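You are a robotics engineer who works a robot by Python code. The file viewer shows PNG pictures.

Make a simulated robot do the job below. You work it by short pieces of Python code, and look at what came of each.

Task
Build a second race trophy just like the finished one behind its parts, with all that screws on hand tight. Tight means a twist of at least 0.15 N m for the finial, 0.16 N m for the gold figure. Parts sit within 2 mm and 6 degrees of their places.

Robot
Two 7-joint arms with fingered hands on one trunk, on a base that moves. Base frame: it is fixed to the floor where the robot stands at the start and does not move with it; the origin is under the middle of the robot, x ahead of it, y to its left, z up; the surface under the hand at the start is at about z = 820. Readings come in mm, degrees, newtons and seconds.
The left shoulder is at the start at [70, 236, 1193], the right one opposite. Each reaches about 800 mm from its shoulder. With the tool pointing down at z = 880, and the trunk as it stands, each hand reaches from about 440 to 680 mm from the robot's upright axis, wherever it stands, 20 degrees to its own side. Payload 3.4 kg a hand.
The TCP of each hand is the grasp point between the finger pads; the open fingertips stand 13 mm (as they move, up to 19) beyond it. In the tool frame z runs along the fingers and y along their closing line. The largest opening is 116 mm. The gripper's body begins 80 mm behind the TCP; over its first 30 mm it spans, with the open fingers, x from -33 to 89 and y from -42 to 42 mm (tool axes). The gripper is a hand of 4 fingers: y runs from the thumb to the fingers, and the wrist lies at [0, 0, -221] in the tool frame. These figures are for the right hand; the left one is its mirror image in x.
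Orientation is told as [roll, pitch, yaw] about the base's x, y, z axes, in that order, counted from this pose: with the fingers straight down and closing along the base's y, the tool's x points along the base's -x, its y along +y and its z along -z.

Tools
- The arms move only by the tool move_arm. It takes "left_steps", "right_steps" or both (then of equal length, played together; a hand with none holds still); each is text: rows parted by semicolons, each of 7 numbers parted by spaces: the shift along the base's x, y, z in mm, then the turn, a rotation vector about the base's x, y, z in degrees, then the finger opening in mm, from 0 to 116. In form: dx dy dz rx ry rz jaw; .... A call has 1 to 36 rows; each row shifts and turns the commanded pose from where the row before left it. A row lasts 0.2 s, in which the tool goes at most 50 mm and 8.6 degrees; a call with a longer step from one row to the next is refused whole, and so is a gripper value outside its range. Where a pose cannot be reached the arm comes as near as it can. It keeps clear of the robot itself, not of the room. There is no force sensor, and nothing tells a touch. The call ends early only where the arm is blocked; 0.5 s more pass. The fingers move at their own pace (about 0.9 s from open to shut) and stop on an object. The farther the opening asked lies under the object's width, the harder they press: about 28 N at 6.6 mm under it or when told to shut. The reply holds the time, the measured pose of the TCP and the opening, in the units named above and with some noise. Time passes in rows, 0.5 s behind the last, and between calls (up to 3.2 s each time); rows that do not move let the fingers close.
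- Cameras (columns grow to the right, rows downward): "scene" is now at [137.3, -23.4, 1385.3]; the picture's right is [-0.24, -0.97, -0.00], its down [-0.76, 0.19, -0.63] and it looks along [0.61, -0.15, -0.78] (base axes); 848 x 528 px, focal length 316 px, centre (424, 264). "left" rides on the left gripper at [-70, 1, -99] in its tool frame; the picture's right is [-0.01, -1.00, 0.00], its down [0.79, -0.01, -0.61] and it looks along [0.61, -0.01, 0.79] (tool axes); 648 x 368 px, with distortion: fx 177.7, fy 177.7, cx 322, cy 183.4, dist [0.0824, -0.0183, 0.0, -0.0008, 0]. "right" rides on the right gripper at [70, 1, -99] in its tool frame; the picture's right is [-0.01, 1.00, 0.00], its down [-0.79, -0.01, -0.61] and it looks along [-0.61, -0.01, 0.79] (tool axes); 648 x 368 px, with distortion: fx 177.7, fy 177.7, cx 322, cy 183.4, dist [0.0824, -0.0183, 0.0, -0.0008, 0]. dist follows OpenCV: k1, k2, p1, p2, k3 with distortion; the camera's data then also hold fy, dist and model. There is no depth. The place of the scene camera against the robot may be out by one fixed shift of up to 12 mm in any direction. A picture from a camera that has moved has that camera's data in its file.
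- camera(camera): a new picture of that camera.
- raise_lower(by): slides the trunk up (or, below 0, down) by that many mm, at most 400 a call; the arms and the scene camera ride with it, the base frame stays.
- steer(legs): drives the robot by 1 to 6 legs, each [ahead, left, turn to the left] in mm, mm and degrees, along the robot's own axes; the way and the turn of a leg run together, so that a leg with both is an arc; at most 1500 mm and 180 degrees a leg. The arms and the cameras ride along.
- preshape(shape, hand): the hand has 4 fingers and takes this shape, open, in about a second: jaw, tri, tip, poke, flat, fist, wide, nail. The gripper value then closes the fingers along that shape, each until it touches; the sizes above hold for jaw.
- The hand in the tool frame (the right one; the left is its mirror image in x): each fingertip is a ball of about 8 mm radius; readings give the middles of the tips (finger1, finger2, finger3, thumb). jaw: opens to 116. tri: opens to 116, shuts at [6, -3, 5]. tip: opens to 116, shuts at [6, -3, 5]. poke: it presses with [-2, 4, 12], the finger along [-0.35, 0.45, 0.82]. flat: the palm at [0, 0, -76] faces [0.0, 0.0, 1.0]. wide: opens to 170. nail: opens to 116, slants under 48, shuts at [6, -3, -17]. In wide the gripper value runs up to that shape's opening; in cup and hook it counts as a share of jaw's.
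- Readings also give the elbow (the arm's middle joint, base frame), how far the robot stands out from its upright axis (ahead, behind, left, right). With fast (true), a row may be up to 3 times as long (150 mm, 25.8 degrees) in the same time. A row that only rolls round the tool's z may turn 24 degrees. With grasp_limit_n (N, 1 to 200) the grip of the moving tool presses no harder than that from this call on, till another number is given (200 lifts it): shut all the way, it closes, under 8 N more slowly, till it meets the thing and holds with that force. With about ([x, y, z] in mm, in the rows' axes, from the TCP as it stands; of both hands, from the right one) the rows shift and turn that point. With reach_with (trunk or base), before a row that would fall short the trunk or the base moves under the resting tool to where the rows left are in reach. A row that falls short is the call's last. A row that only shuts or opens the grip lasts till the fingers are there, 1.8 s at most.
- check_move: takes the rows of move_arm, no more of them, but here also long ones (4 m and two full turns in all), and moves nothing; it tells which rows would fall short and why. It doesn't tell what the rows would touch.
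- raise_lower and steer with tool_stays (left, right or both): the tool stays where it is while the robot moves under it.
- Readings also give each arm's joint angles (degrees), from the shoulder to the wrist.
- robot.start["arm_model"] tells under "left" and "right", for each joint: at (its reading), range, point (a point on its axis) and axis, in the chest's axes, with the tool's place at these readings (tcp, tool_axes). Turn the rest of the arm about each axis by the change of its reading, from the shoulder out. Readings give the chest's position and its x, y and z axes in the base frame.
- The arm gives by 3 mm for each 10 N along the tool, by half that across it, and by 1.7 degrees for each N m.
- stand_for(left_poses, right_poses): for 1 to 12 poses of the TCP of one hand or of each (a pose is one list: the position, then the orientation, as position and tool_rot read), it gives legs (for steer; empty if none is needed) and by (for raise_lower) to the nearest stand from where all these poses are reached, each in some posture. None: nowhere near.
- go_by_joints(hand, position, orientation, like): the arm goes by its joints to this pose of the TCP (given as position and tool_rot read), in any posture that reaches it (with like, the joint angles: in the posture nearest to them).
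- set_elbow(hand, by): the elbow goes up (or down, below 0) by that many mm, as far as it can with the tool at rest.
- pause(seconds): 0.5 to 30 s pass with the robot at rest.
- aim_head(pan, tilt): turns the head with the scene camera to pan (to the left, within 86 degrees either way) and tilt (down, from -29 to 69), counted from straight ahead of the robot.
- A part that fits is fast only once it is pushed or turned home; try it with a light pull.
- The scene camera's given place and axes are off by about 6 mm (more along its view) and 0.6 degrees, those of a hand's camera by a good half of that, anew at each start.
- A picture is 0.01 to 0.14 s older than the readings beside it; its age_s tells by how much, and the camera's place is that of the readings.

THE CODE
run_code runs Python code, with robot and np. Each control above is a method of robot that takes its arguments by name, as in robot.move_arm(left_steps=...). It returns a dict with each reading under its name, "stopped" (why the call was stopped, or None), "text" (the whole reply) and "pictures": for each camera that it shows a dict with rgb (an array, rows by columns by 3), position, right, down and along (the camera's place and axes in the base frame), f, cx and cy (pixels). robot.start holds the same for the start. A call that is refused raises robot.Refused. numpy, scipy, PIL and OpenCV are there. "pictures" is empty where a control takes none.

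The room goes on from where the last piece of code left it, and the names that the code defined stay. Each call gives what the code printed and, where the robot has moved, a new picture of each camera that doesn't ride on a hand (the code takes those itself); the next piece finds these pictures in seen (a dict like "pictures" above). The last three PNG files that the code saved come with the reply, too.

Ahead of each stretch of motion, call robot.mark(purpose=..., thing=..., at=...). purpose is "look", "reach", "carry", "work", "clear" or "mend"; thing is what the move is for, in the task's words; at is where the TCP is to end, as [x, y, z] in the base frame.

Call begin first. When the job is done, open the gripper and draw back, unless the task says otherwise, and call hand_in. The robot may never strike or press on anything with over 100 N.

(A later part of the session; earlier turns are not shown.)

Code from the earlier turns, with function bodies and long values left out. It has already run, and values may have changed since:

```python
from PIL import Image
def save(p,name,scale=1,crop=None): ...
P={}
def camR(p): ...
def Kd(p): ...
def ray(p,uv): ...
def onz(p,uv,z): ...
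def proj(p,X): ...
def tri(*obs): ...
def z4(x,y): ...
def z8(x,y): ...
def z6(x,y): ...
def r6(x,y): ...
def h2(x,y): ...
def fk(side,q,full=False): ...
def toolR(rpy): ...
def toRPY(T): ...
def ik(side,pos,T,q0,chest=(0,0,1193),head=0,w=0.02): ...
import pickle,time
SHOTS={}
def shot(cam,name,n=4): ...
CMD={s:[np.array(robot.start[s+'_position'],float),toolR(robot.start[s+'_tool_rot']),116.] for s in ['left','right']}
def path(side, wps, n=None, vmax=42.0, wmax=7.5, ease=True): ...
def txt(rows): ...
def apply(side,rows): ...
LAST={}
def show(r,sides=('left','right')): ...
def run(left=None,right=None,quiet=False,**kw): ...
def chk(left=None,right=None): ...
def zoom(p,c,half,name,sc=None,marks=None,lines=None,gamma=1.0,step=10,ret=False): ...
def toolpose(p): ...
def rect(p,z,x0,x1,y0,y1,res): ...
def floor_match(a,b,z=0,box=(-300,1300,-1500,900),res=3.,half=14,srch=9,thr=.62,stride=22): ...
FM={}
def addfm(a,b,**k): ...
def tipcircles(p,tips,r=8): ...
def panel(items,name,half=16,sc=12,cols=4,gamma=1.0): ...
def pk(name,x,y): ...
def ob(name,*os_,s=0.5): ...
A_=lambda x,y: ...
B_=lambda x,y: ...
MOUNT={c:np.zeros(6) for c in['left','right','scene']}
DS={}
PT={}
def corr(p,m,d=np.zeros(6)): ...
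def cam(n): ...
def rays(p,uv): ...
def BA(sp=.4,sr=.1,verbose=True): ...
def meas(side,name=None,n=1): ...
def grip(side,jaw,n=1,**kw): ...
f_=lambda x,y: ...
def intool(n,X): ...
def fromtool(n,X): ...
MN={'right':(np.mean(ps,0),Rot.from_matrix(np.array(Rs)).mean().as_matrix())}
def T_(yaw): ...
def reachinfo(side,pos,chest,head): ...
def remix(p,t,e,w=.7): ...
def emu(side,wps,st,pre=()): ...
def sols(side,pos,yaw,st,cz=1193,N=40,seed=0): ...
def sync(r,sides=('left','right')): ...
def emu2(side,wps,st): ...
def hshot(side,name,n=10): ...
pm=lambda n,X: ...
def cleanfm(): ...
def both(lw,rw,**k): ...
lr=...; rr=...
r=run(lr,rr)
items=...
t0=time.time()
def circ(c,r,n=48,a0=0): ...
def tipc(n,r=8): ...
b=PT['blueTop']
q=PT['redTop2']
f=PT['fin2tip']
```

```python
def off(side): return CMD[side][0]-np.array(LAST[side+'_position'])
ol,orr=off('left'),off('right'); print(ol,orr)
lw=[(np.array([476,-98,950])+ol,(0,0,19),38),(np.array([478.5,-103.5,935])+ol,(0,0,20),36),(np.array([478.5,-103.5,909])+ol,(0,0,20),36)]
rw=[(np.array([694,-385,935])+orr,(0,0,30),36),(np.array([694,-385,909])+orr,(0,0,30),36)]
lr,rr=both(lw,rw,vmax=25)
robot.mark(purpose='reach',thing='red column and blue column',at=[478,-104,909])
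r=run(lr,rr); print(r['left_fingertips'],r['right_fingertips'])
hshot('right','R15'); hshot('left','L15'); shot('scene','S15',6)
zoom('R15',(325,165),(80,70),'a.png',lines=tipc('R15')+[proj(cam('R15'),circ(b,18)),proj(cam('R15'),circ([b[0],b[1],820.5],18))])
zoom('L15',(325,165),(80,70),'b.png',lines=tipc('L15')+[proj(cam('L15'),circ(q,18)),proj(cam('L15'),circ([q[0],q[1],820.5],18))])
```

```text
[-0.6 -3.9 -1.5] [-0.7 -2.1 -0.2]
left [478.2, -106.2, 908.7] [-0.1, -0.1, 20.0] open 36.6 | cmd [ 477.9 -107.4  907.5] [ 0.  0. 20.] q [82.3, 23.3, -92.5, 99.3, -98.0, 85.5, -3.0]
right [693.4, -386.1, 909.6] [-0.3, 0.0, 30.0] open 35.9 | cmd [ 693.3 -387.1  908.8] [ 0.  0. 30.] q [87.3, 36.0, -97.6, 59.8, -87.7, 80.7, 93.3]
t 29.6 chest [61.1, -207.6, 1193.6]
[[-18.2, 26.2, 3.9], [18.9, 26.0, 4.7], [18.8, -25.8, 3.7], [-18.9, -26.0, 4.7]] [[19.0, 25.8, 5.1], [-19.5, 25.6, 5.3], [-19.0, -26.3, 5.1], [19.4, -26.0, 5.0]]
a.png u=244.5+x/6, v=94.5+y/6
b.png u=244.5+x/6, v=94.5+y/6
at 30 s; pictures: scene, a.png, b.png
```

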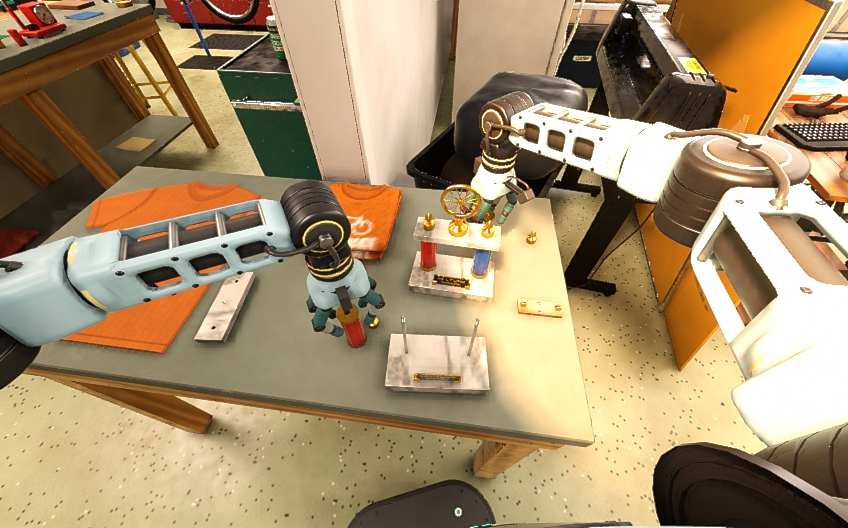

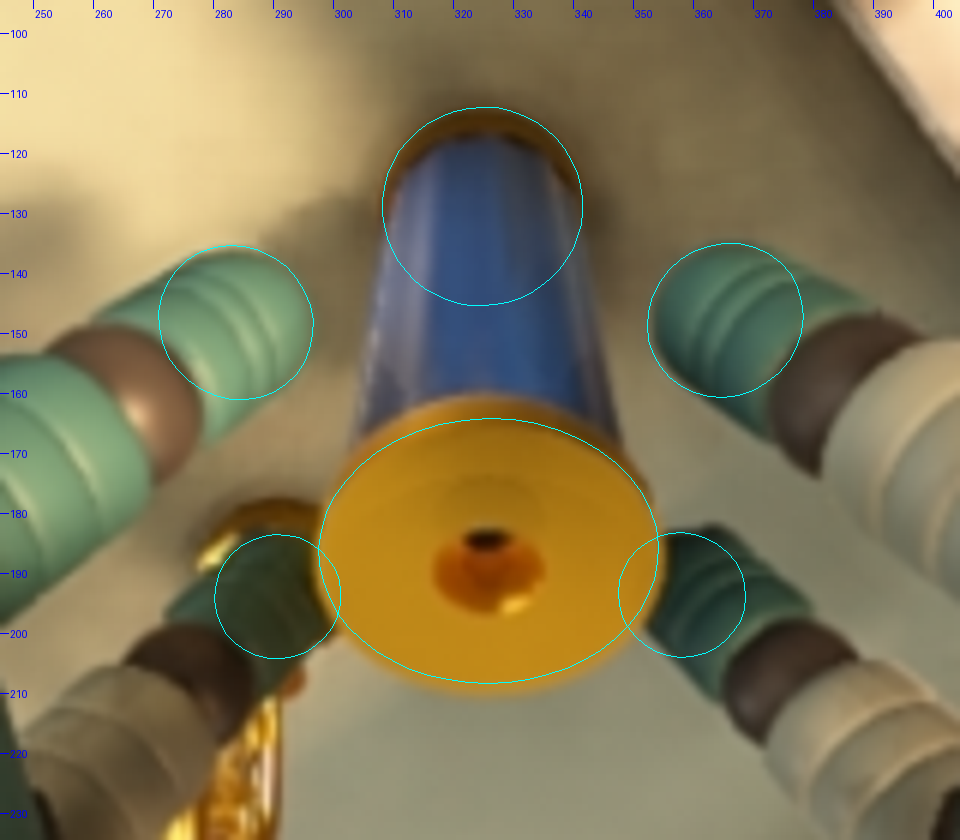

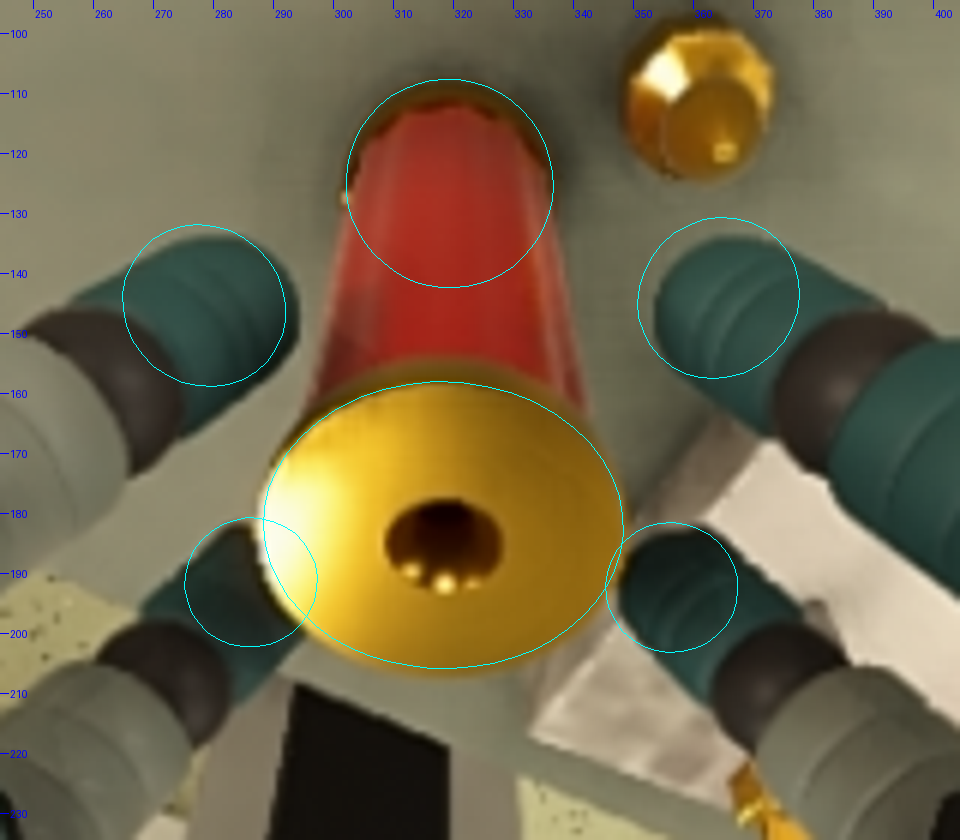

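```python
MT={'right':MOUNT['right']+[-.4,-.1,0,0,0,0],'left':MOUNT['left']+[-1.5,-1.6,-1,0,0,0]}
def tcam(side):
    a,Rm=MN[side]; p={k:v for k,v in P[side].items() if k!='rgb'}; p['position']=a; p['right'],p['down'],p['along']=Rm.T
    return corr(p,MT[side])
def tips_t(side,tips,r=7.7):
    p=tcam(side); out=[]
    for c in np.array(tips,float):
        v=c-p['position']; v/=np.linalg.norm(v); e1=np.cross(v,[0,1,0]); e1/=np.linalg.norm(e1); e2=np.cross(v,e1)
        out.append(proj(p,[c+r*(np.cos(a)*e1+np.sin(a)*e2) for a in np.linspace(0,2*np.pi,33)]))
    return out
def nomtips(o): return [[19,o/2+8,4.8],[-19,o/2+8,4.8],[-19,-o/2-8,4.8],[19,-o/2-8,4.8]]
cr=onz(tcam('right'),(326,190.0),-11.1); cl=onz(tcam('left'),(318.4,185.3),-12); print(cr,cl)
zoom('R15',(325,165),(80,70),'a.png',lines=tips_t('right',nomtips(36))+[proj(tcam('right'),circ(cr,18.4)),proj(tcam('right'),circ(cr+[0,0,100],18.4))])
zoom('L15',(325,165),(80,70),'b.png',lines=tips_t('left',nomtips(36))+[proj(tcam('left'),circ(cl,18.4)),proj(tcam('left'),circ(cl+[0,0,100],18.4))])
```

```text
[ -1.9   0.2 -11.1] [ -2.    3.5 -12. ]
a.png u=244.5+x/6, v=94.5+y/6
b.png u=244.5+x/6, v=94.5+y/6
at 30 s; pictures: a.png, b.png
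```

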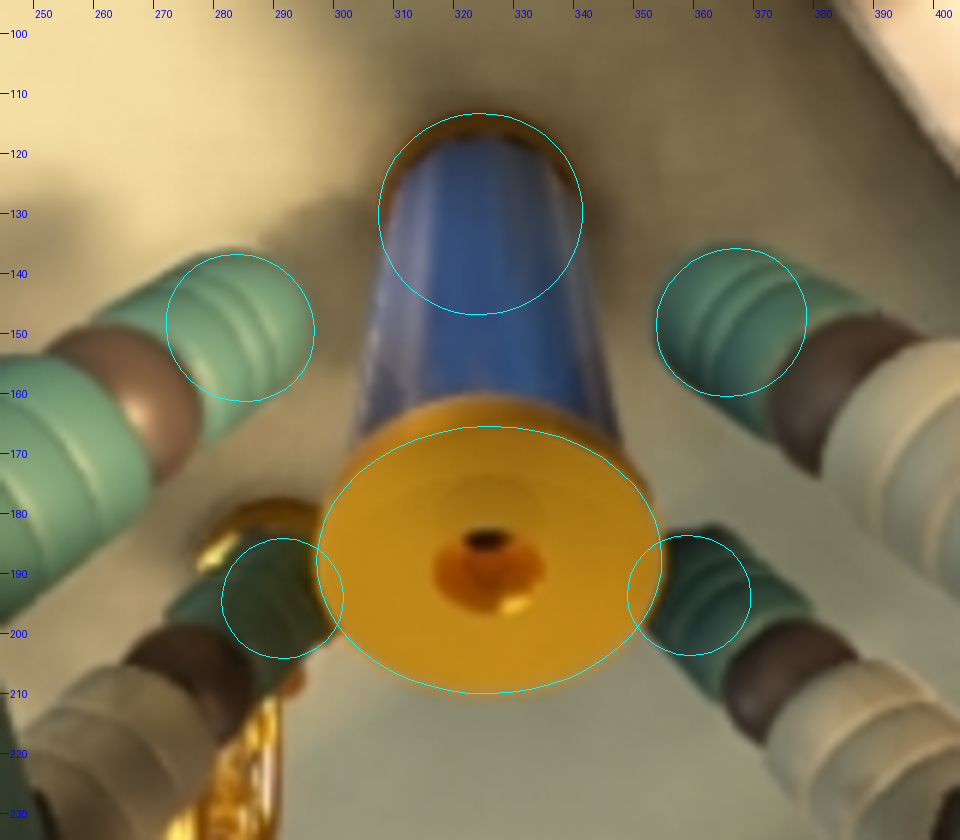

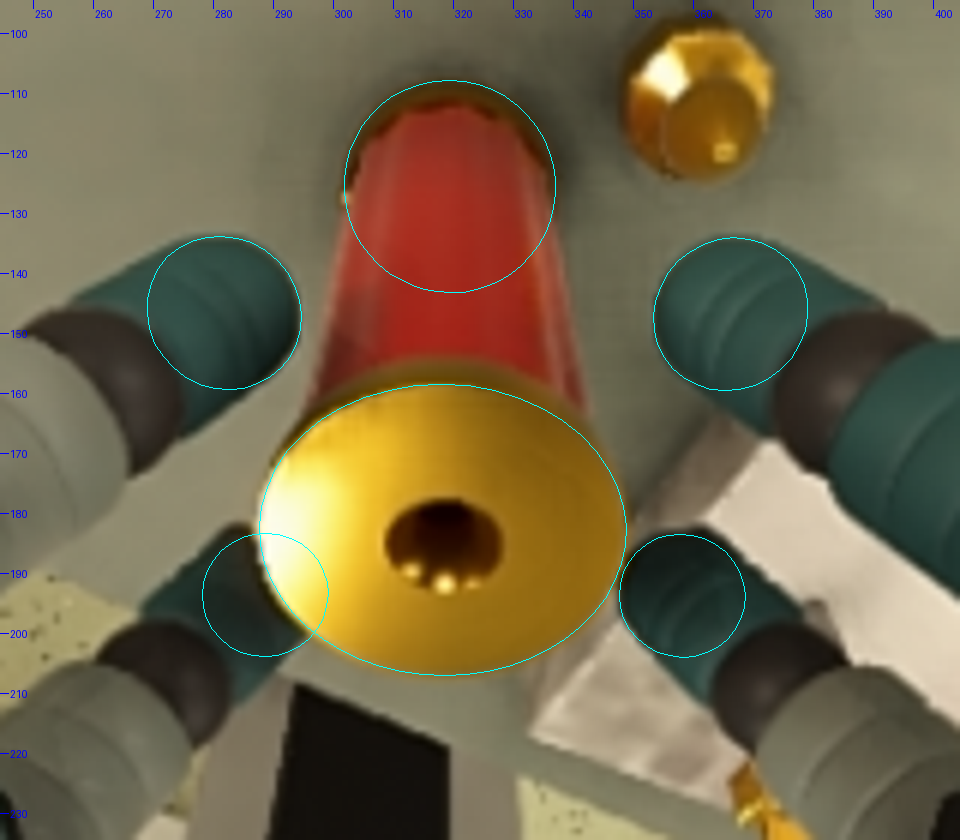

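```python
dl_=CMD['left'][1]@np.array([-2,3.3,0]); dr_=CMD['right'][1]@np.array([-1.6,.2,0])
lr=np.array([np.r_[dl_,0,0,0,28],[0,0,0,0,0,0,22]]); rr=np.array([np.r_[dr_,0,0,0,28],[0,0,0,0,0,0,22]])
r=run(lr,rr); hshot('right','R16',4); hshot('left','L16',4)
z=np.array([[0,0,0,0,0,0,0.]])
r=run(z,z,grasp_limit_n=14); print(r['left_fingertips'],r['right_fingertips'])
hshot('right','R17'); hshot('left','L17')
c0=np.array([0,0,-11.5])
ims=[zoom(n,(325,160),(55,60),None,sc=6,ret=True,lines=[proj(tcam(s),circ(c0,18.4)),proj(tcam(s),circ(c0+[0,0,100],18.4))]) for n,s in[('L16','left'),('R16','right'),('L17','left'),('R17','right')]]
def tile(ims,name,cols=2):
    w,h=ims[0].size; o=Image.new('RGB',(w*cols,h*-(-len(ims)//cols)))
    for k,im in enumerate(ims): o.paste(im,((k%cols)*w,(k//cols)*h))
    o.save(name)
tile(ims,'a.png')
```

```text
left [479.6, -101.8, 907.8] [-0.1, -0.1, 20.0] open 20.6 | cmd [ 478.7 -103.6  907.5] [ 0.  0. 20.] q [82.3, 23.9, -92.5, 99.6, -98.0, 85.5, -3.3]
right [696.1, -383.5, 908.9] [-0.3, 0.0, 30.0] open 22.1 | cmd [ 694.6 -386.1  908.8] [ 0.  0. 30.] q [87.2, 35.4, -97.5, 58.7, -87.6, 80.8, 92.9]
t 31.1 chest [61.2, -207.6, 1193.6]
left [479.6, -101.8, 907.8] [-0.2, 0.0, 19.9] open 18.3 | cmd [ 478.7 -103.6  907.5] [ 0.  0. 20.] q [82.3, 23.9, -92.5, 99.6, -98.0, 85.5, -3.3]
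right [695.6, -383.8, 909.0] [-0.3, 0.0, 30.0] open 13.1 | cmd [ 694.6 -386.1  908.8] [ 0.  0. 30.] q [87.3, 35.5, -97.6, 58.9, -87.6, 80.8, 93.0]
t 32.3 chest [61.3, -207.6, 1193.5]
[[-18.7, 14.8, 3.0], [19.5, 11.8, 3.0], [19.7, -12.1, 2.7], [-18.8, -14.7, 4.2]] [[18.9, 11.4, 4.0], [-19.8, 12.2, 4.1], [-19.4, -12.3, 4.1], [19.8, -12.2, 2.8]]
at 32 s; pictures: scene, a.png
```

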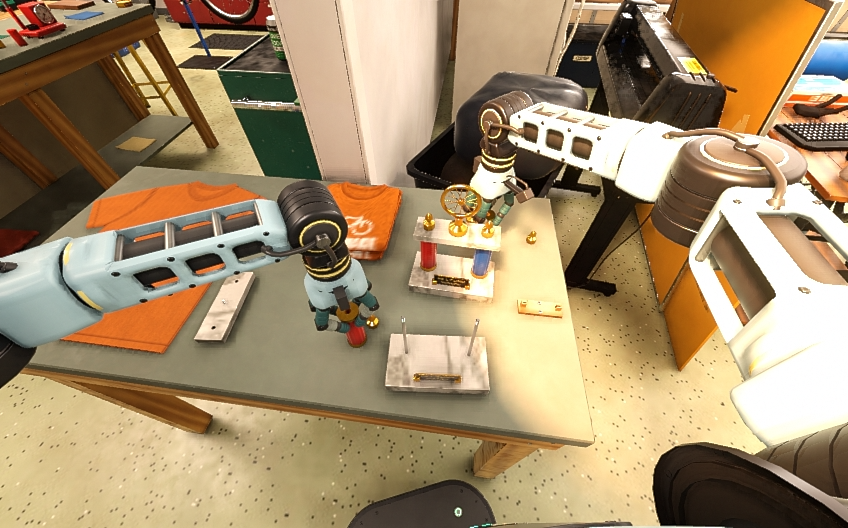

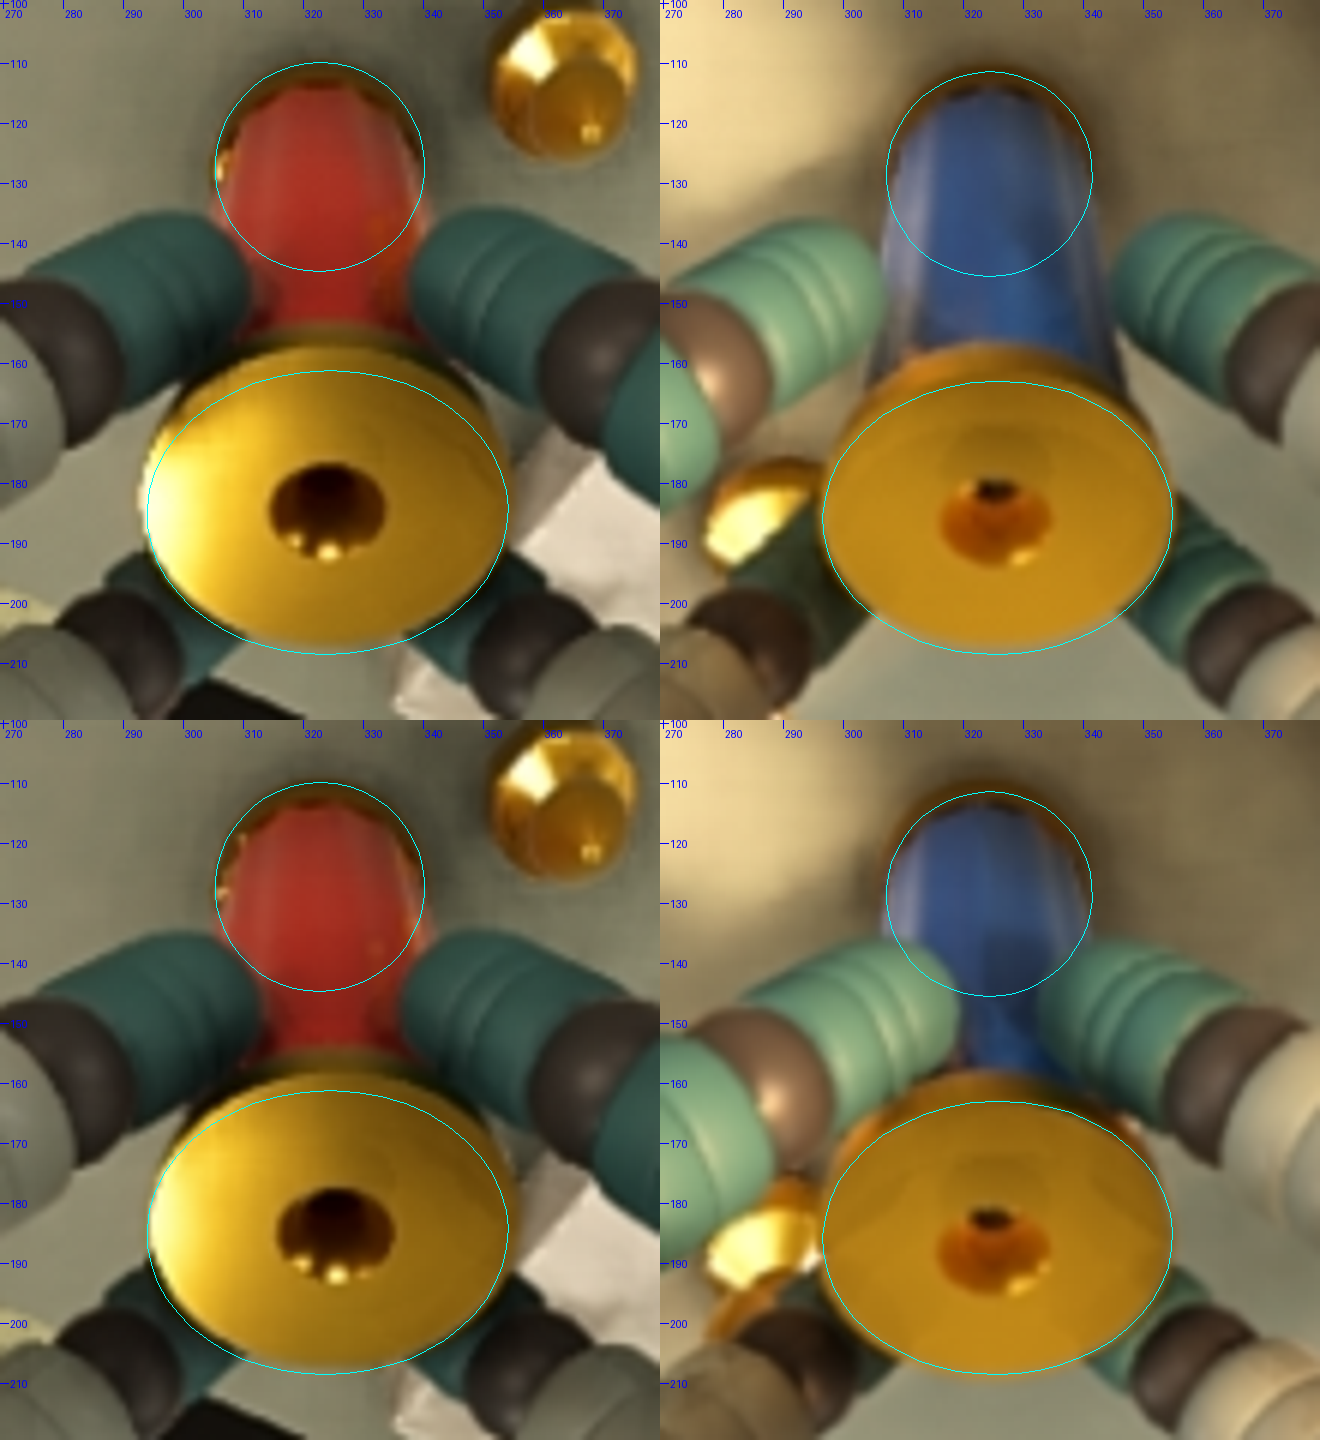

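```python
pl,pr=CMD['left'][0].copy(),CMD['right'][0].copy()
lw=[(pl+[0,0,20],),(pl+[-8,-8,100],),((448,-140,1058),(0,0,15)),((435,-171,1068),(0,0,10))]
rw=[(pr+[0,0,20],),(pr+[-8,-18,75],),((650,-445,1030),(0,0,30)),((540,-450,1070),(0,0,35))]
lr,rr=both(lw,rw,vmax=36); chk(lr,rr)
robot.mark(purpose='carry',thing='red column and blue column',at=[432,-197,932])
r=run(lr,rr); print(r['left_fingertips'],r['right_fingertips'])
hshot('right','R18'); hshot('left','L18'); shot('scene','S18',8)
ims=[zoom(n,(335,155),(55,60),None,sc=6,ret=True,lines=[proj(tcam(s),circ(c0,18.4)),proj(tcam(s),circ(c0+[0,0,100],18.4))],marks=proj(cam(n),[PT['rodLtop'],PT['rodLfoot'],PT['rodRtop']])) for n,s in[('L18','left'),('R18','right')]]
tile(ims,'a.png'); save(SHOTS['R18'],'r.png',2); zoom('S18',(410,300),(70,70),'b.png')
```

```text
every row is in reach
left fingertips at the last pose, as now bent (base frame): [[450.0, -152.0, 1066.0], [413.0, -160.0, 1066.0], [418.0, -184.0, 1066.0], [456.0, -180.0, 1065.0]]
right fingertips at the last pose, as now bent (base frame): [[518.0, -450.0, 1065.0], [549.0, -428.0, 1066.0], [563.0, -449.0, 1066.0], [531.0, -470.0, 1067.0]]
left [432.2, -169.5, 1068.8] [0.1, -0.1, 9.9] open 18.2 | cmd [ 435. -171. 1068.] [ 0.  0. 10.] q [97.1, 13.4, -80.0, 101.1, -81.1, 100.1, -0.5]
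right [539.9, -448.5, 1070.1] [0.0, 0.0, 35.1] open 13.2 | cmd [ 540. -450. 1070.] [ 0.  0. 35.] q [107.9, 70.3, -93.3, 108.8, -80.0, 100.7, 103.7]
t 34.8 chest [60.0, -205.9, 1195.6]
[[-18.7, 14.8, 3.0], [19.0, 11.2, 2.8], [18.5, -9.5, 3.0], [-19.1, -15.3, 3.3]] [[18.9, 11.4, 4.0], [-18.8, 10.9, 3.6], [-19.4, -12.3, 4.1], [20.2, -11.0, 2.6]]
b.png u=339.5+x/7, v=229.5+y/7
at 35 s; pictures: scene, a.png, r.png, b.png
```

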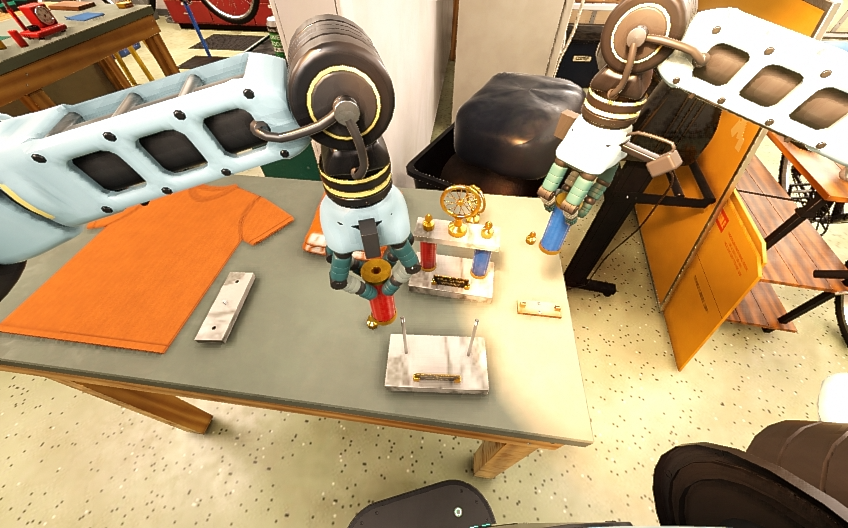

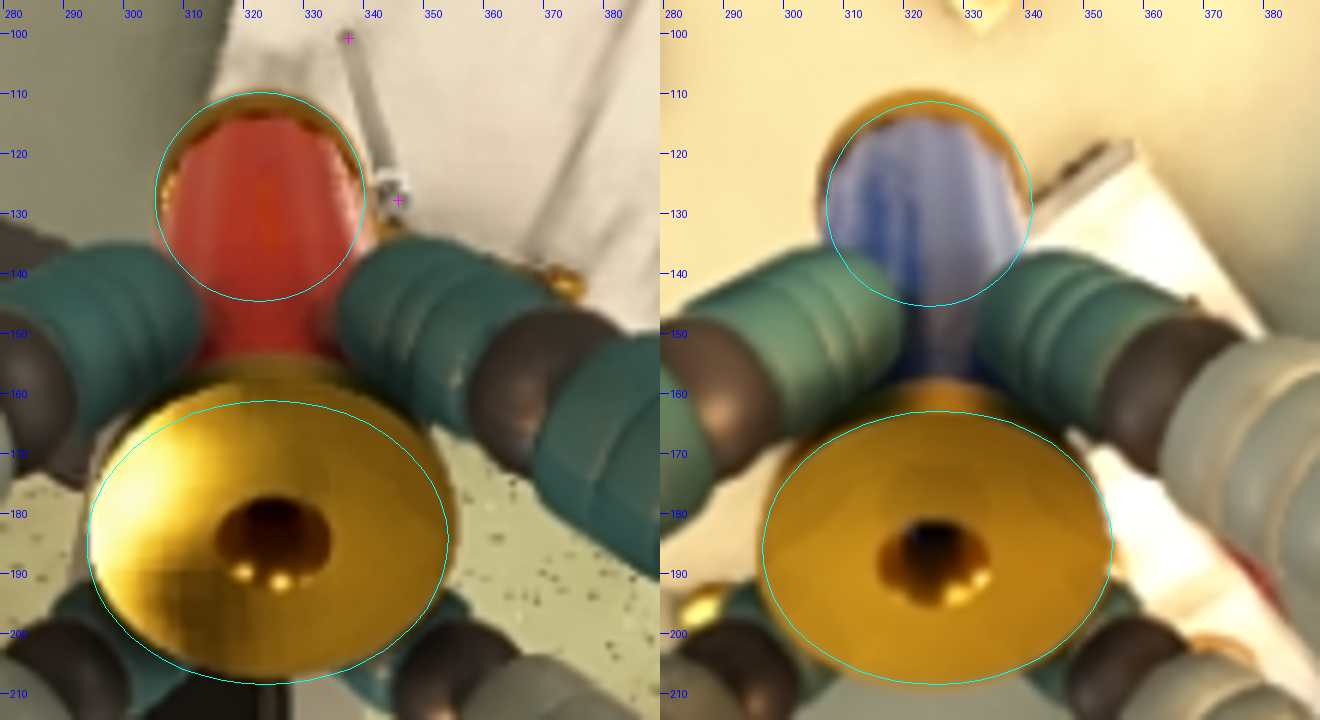

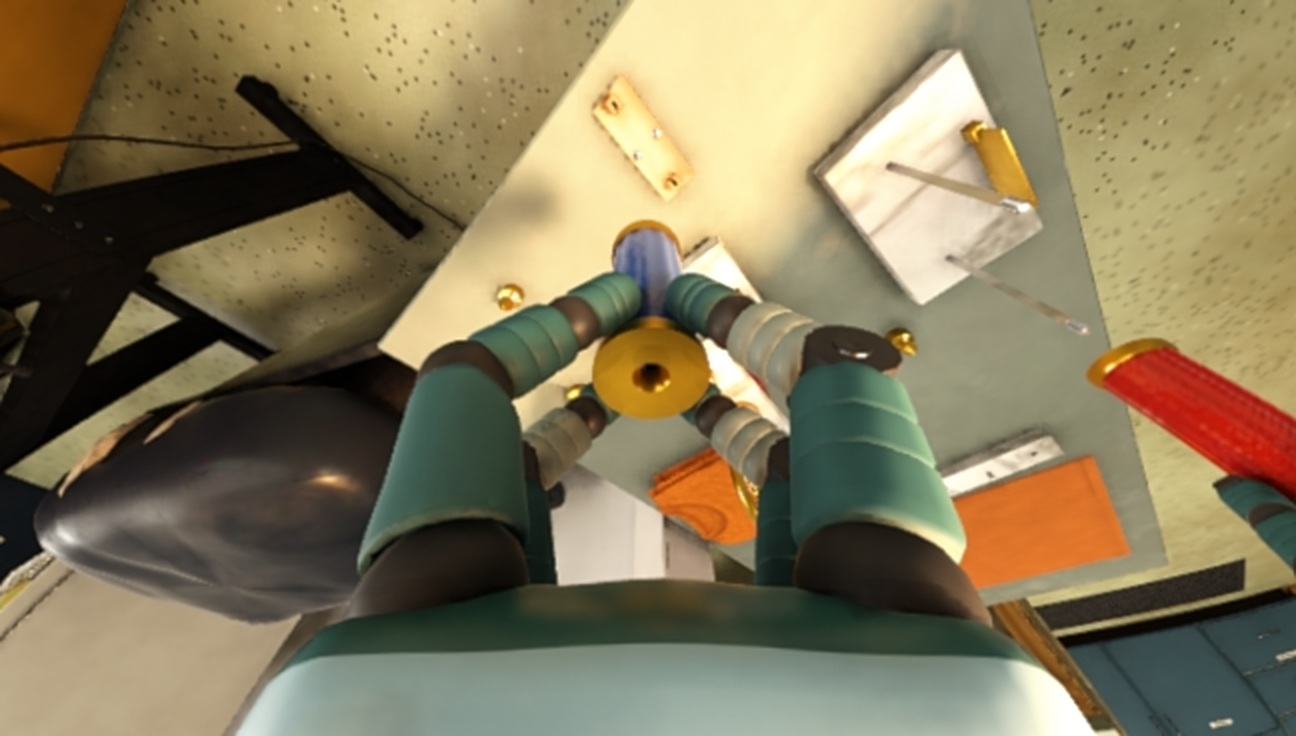

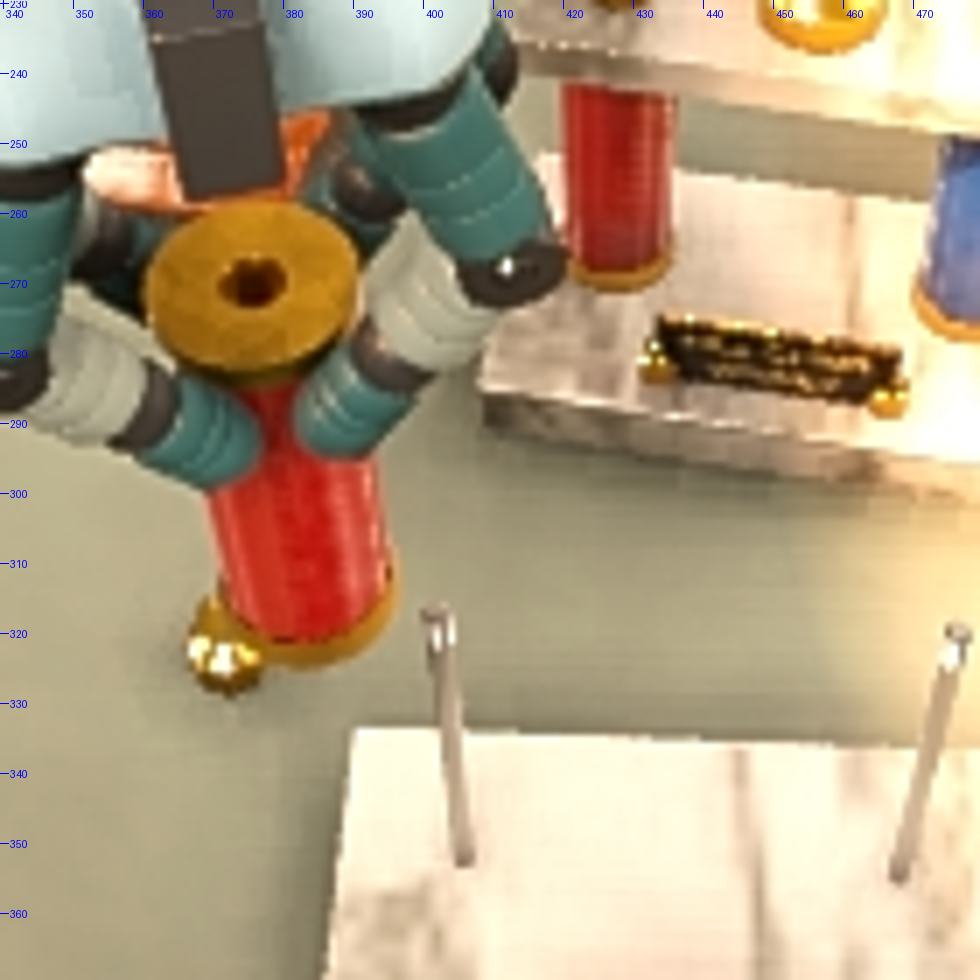

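```python
tip_t=onz(tcam('left'),(345.4,128),1068.8-969.5); print(tip_t)
d=toolR(LAST['left_tool_rot'])@(tip_t-[-.2,0,87.7]); print(d)
tgt=np.array(LAST['left_position'])+d+[0,0,4]; print('target reading',tgt)
r=run(left=path('left',[(CMD['left'][0]+d+[0,0,4],)],n=3))
hshot('left','L19'); hshot('right','R19'); shot('scene','S19',8)
def colpred(side,top,bot):
    t=np.array(LAST[side+'_position']);T=toolR(LAST[side+'_tool_rot']); return t+T@top,t+T@bot
def t2w(n,X):
    # finger-consistent tool coordinates -> world, through that hand's picture
    side=SHOTS[n]['cam']; a=tcam(side); c=cam(n); return (np.array(X)-a['position'])@camR(a)@camR(c).T+c['position']
def w2t(n,X):
    side=SHOTS[n]['cam']; a=tcam(side); c=cam(n); return (np.array(X)-c['position'])@camR(c)@camR(a).T+a['position']
bt=t2w('L19',[-.2,0,87.7]); print('bottom',bt,'rod',PT['rodLtop'])
ims=[zoom(n,proj(cam(n),PT['rodLtop'])[0],40,None,sc=8,ret=True,lines=[proj(cam(n),circ(bt,18.4))],marks=proj(cam(n),[PT['rodLtop'],PT['rodLfoot'],bt])) for n in['L19','R19','S19']]
tile(ims,'a.png',2)
```

```text
[  3.4 -25.3  99.3]
[  0.8 -25.5 -11.7]
target reading [ 433.  -195.  1061.1]
left [435.8, -194.5, 1060.8] [0.1, -0.1, 10.0] open 17.8 | cmd [ 435.8 -196.5 1060.3] [ 0.  0. 10.] q [96.7, 8.9, -81.1, 97.6, -82.2, 98.9, 0.4]
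t 36.9 chest [60.0, -206.2, 1195.6]
bottom [ 434.7 -195.9  973.2] rod [ 432.4 -197.1  969.4]
at 37 s; pictures: scene, a.png
```

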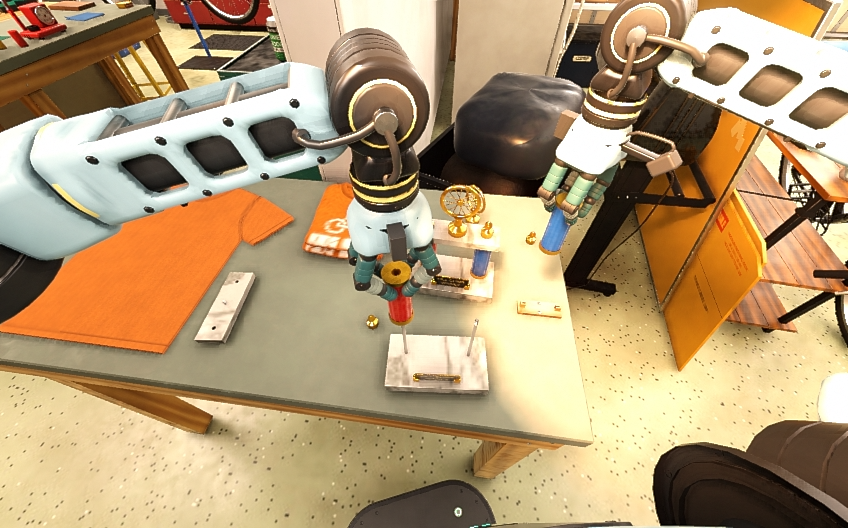

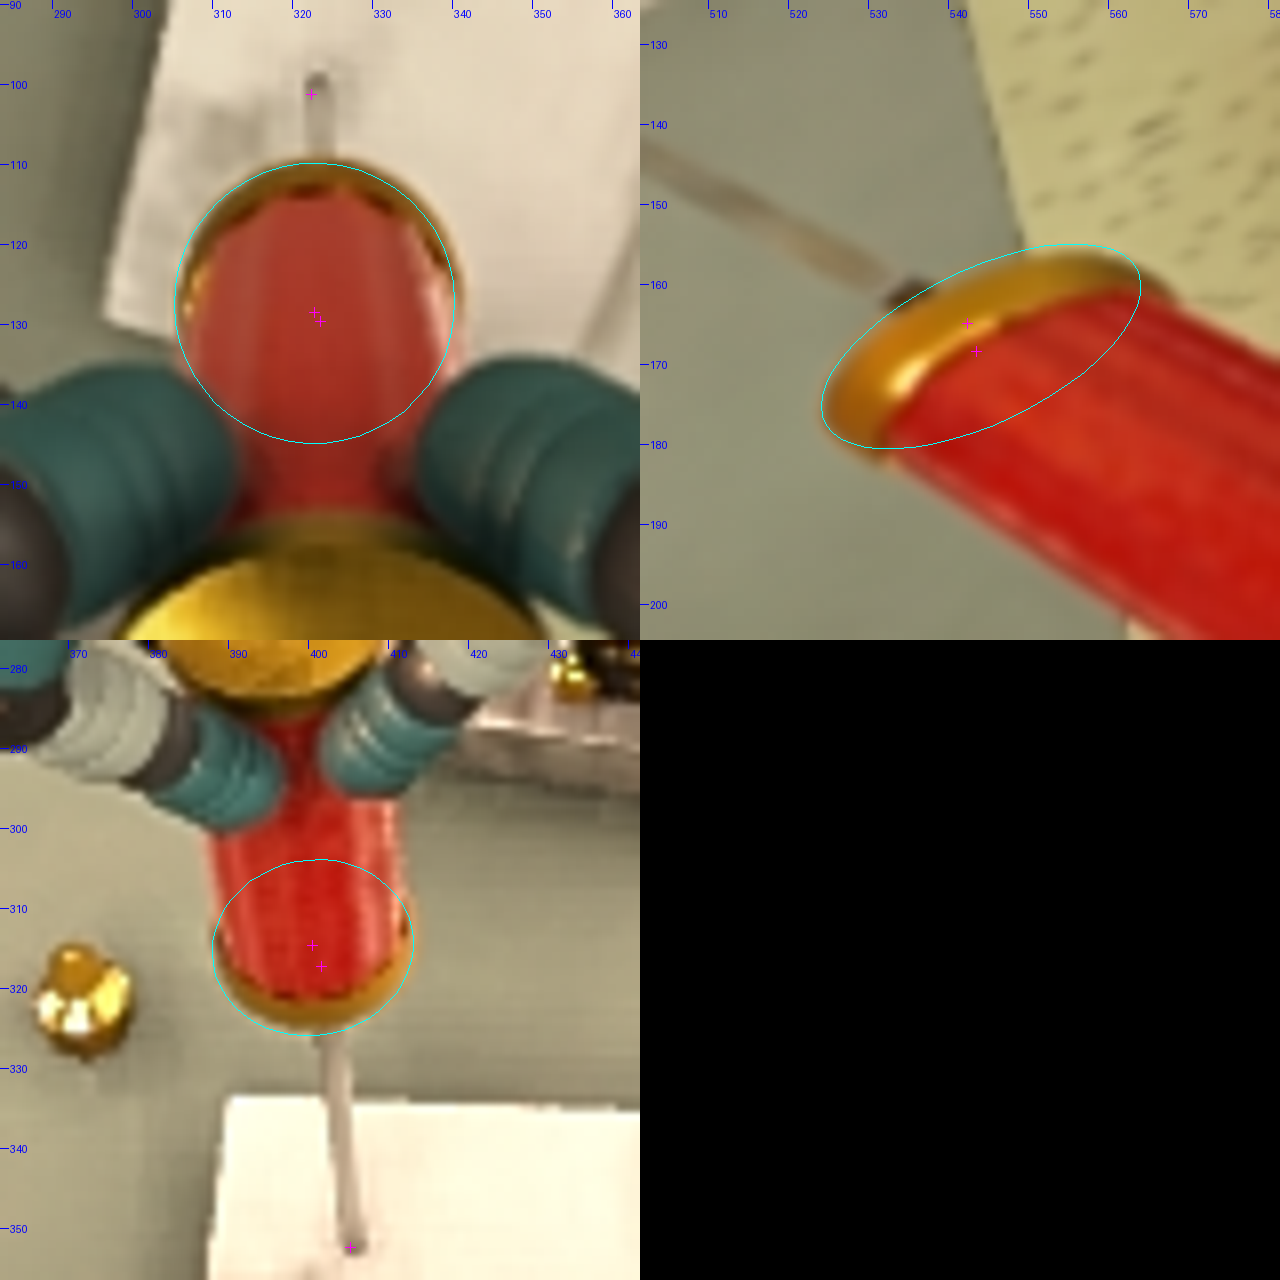

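```python
p0=CMD['left'][0]+[-2.3,-1.0,0]
r=run(left=path('left',[(p0+[0,0,-1],),(p0+[0,0,-22],)],n=4,ease=True))
print(r['left_fingertips'])
hshot('left','L20'); hshot('right','R20'); shot('scene','S20',8)
bt=t2w('L20',[-.2,0,87.7]); print('bottom',bt)
ims=[zoom('L20',(323,150),60,None,sc=5,ret=True,lines=[proj(tcam('left'),circ(c0+[0,0,-1],18.4)),proj(tcam('left'),circ(c0+[0,0,99],18.4))],marks=proj(cam('L20'),[PT['rodLfoot']]))]+[zoom(n,proj(cam(n),bt)[0],60,None,sc=5,ret=True,lines=[proj(cam(n),circ(bt,18.4))],marks=proj(cam(n),[PT['rodLtop'],PT['rodLfoot'],bt])) for n in['R20','S20']]
tile(ims,'a.png',2)
```

```text
left [432.9, -195.0, 1039.3] [0.1, -0.1, 9.9] open 18.2 | cmd [ 433.5 -197.5 1038.3] [ 0.  0. 10.] q [94.8, 9.3, -83.0, 99.3, -84.2, 96.9, 1.2]
t 38.4 chest [60.0, -206.2, 1195.6]
[[-18.7, 14.8, 3.0], [19.0, 11.2, 2.8], [18.5, -9.5, 3.0], [-19.1, -15.3, 3.3]]
bottom [ 431.3 -196.6  952. ]
at 38 s; pictures: scene, a.png
```

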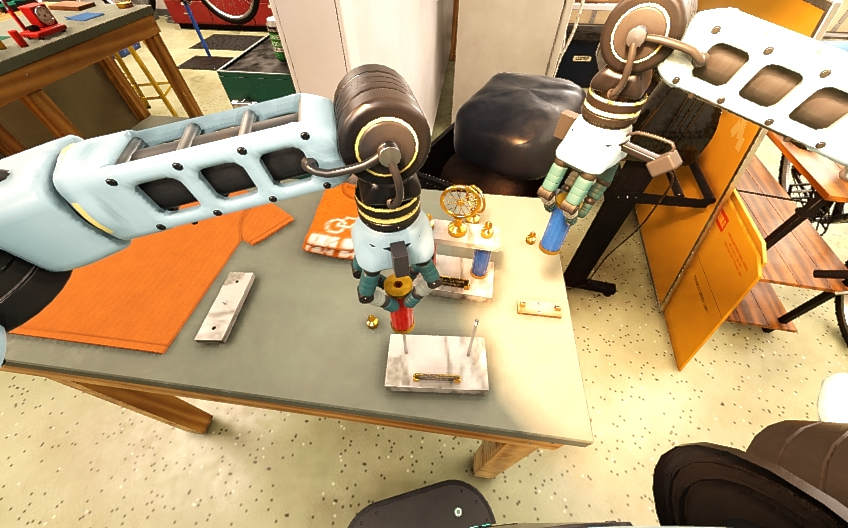

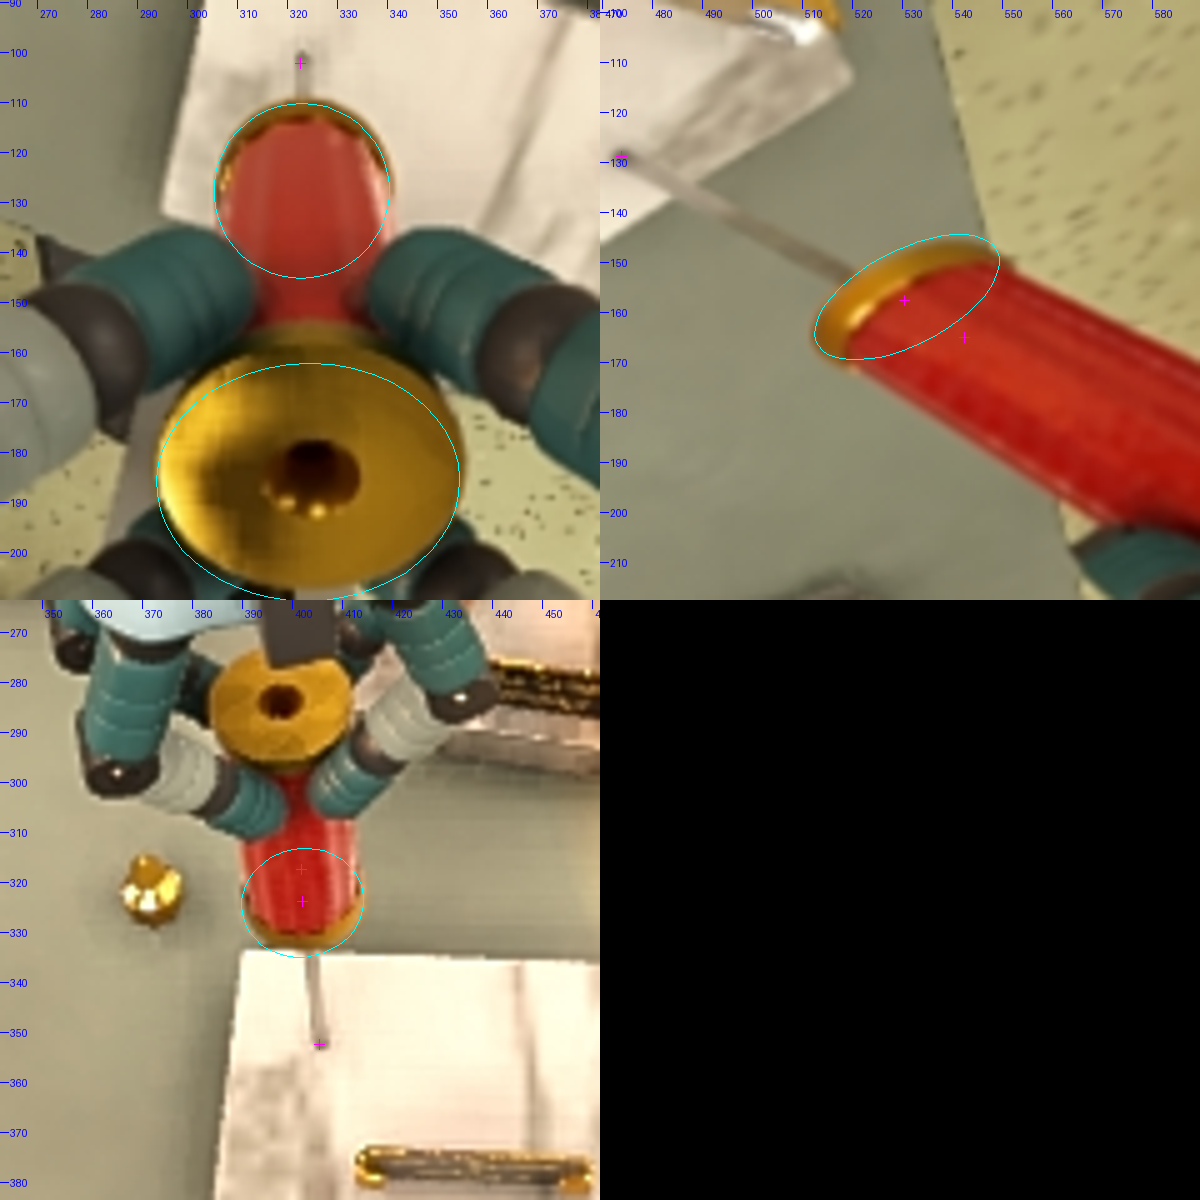

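```python
p0=CMD['left'][0].copy()
r=run(left=path('left',[((p0[0]+.3,p0[1],945),),((p0[0]+.3,p0[1],929.5),)],vmax=16))
print(r['left_fingertips'])
hshot('left','L21'); hshot('right','R21'); shot('scene','S21',8)
bt=t2w('L21',[-.2,0,87.7]); print('bottom',bt)
ims=[zoom('L21',(323,165),60,None,sc=5,ret=True,lines=[proj(tcam('left'),circ(c0+[0,0,-1],18.4)),proj(tcam('left'),circ(c0+[0,0,99],18.4))],marks=proj(cam('L21'),[PT['rodLtop']]))]+[zoom(n,proj(cam(n),bt+[0,0,40])[0],60,None,sc=5,ret=True,lines=[proj(cam(n),circ([432.3,-196.8,844],18.4))],marks=proj(cam(n),[PT['rodLtop']])) for n in['R21','S21']]
tile(ims,'a.png',2)
```

```text
left [432.0, -194.9, 932.5] [0.1, -0.1, 9.9] open 17.9 | cmd [ 433.8 -197.5  929.5] [ 0.  0. 10.] q [85.6, 9.6, -93.3, 99.9, -95.2, 86.9, 1.1]
t 40.6 chest [61.2, -206.8, 1196.7]
[[-18.7, 14.8, 3.0], [18.8, 10.3, 2.7], [18.5, -9.5, 3.0], [-19.1, -15.3, 3.3]]
bottom [ 430.9 -196.8  845. ]
at 41 s; pictures: scene, a.png
```

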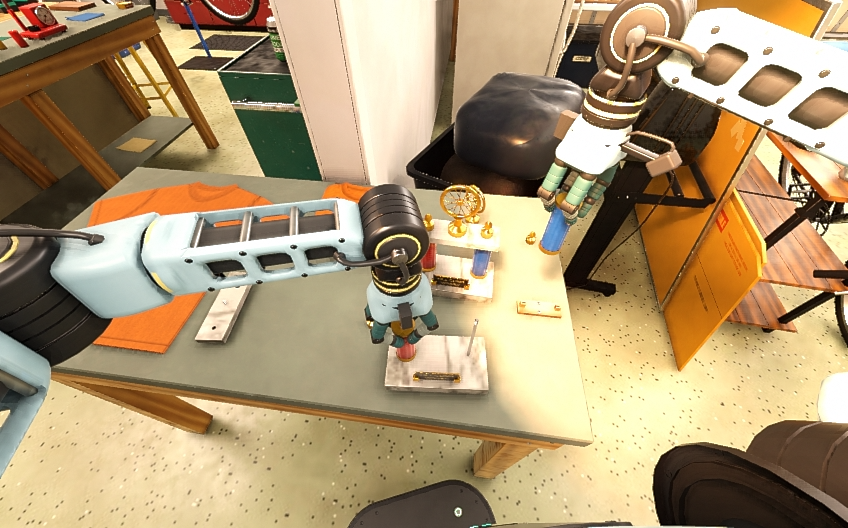

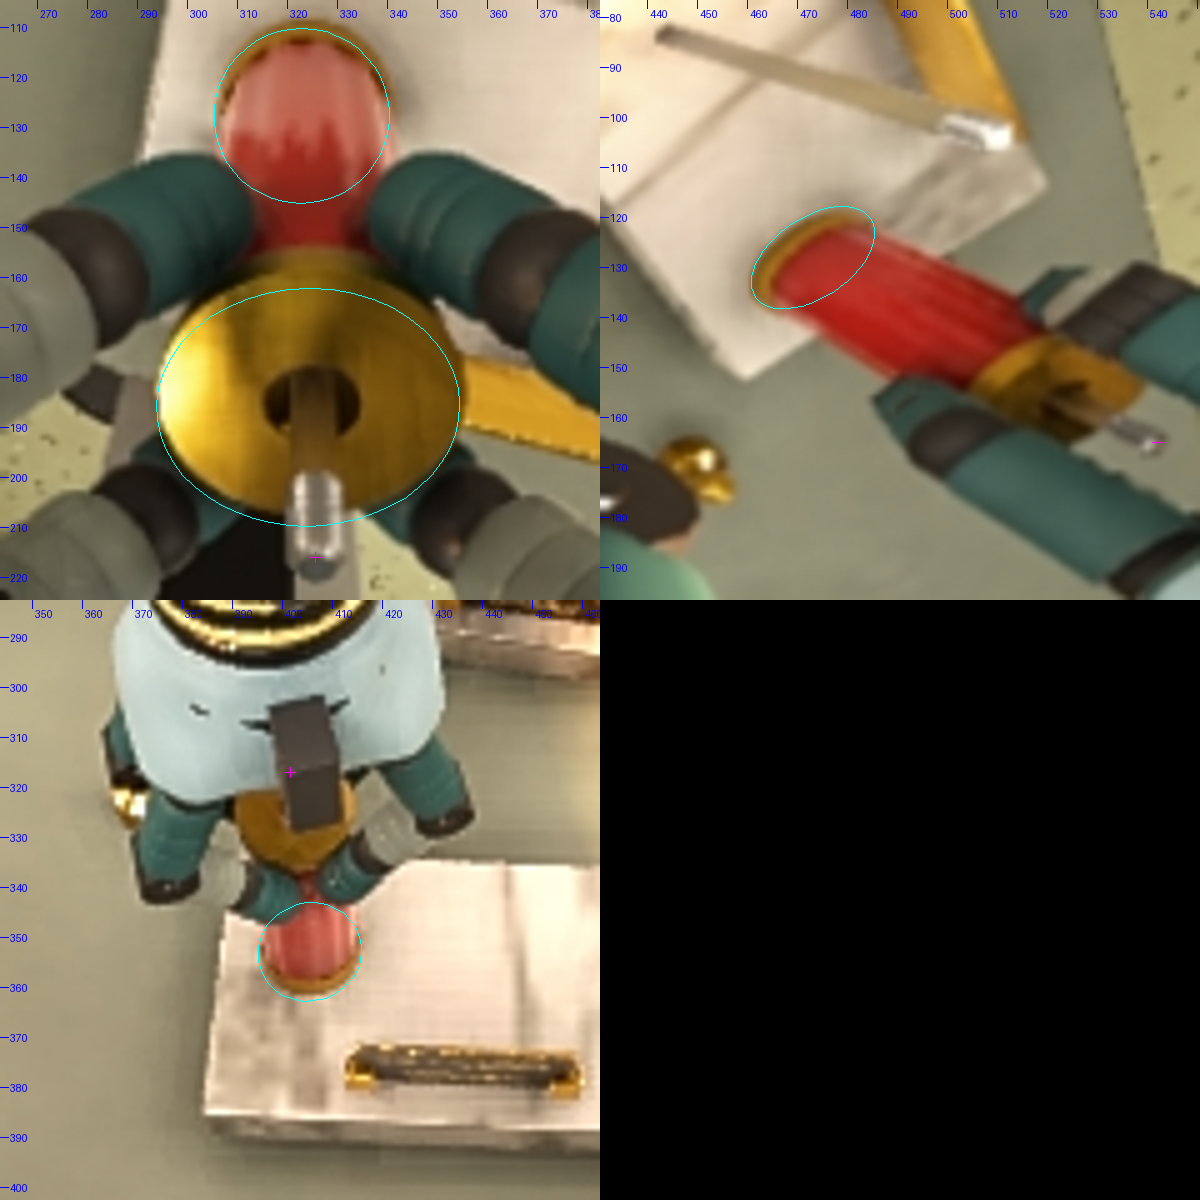

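```python
zoom('S21',(225,307),(40,45),'a.png',sc=12,step=5); zoom('R12',(548,191),(50,32),'b.png',sc=12,step=5); zoom('L14',(125,25),(50,27),'c.png',sc=12,step=5)
```

```text
a.png u=184.5+x/12, v=261.5+y/12
b.png u=497.5+x/12, v=158.5+y/12
c.png u=74.5+x/12, v=-2.5+y/12
at 41 s; pictures: a.png, b.png, c.png
```

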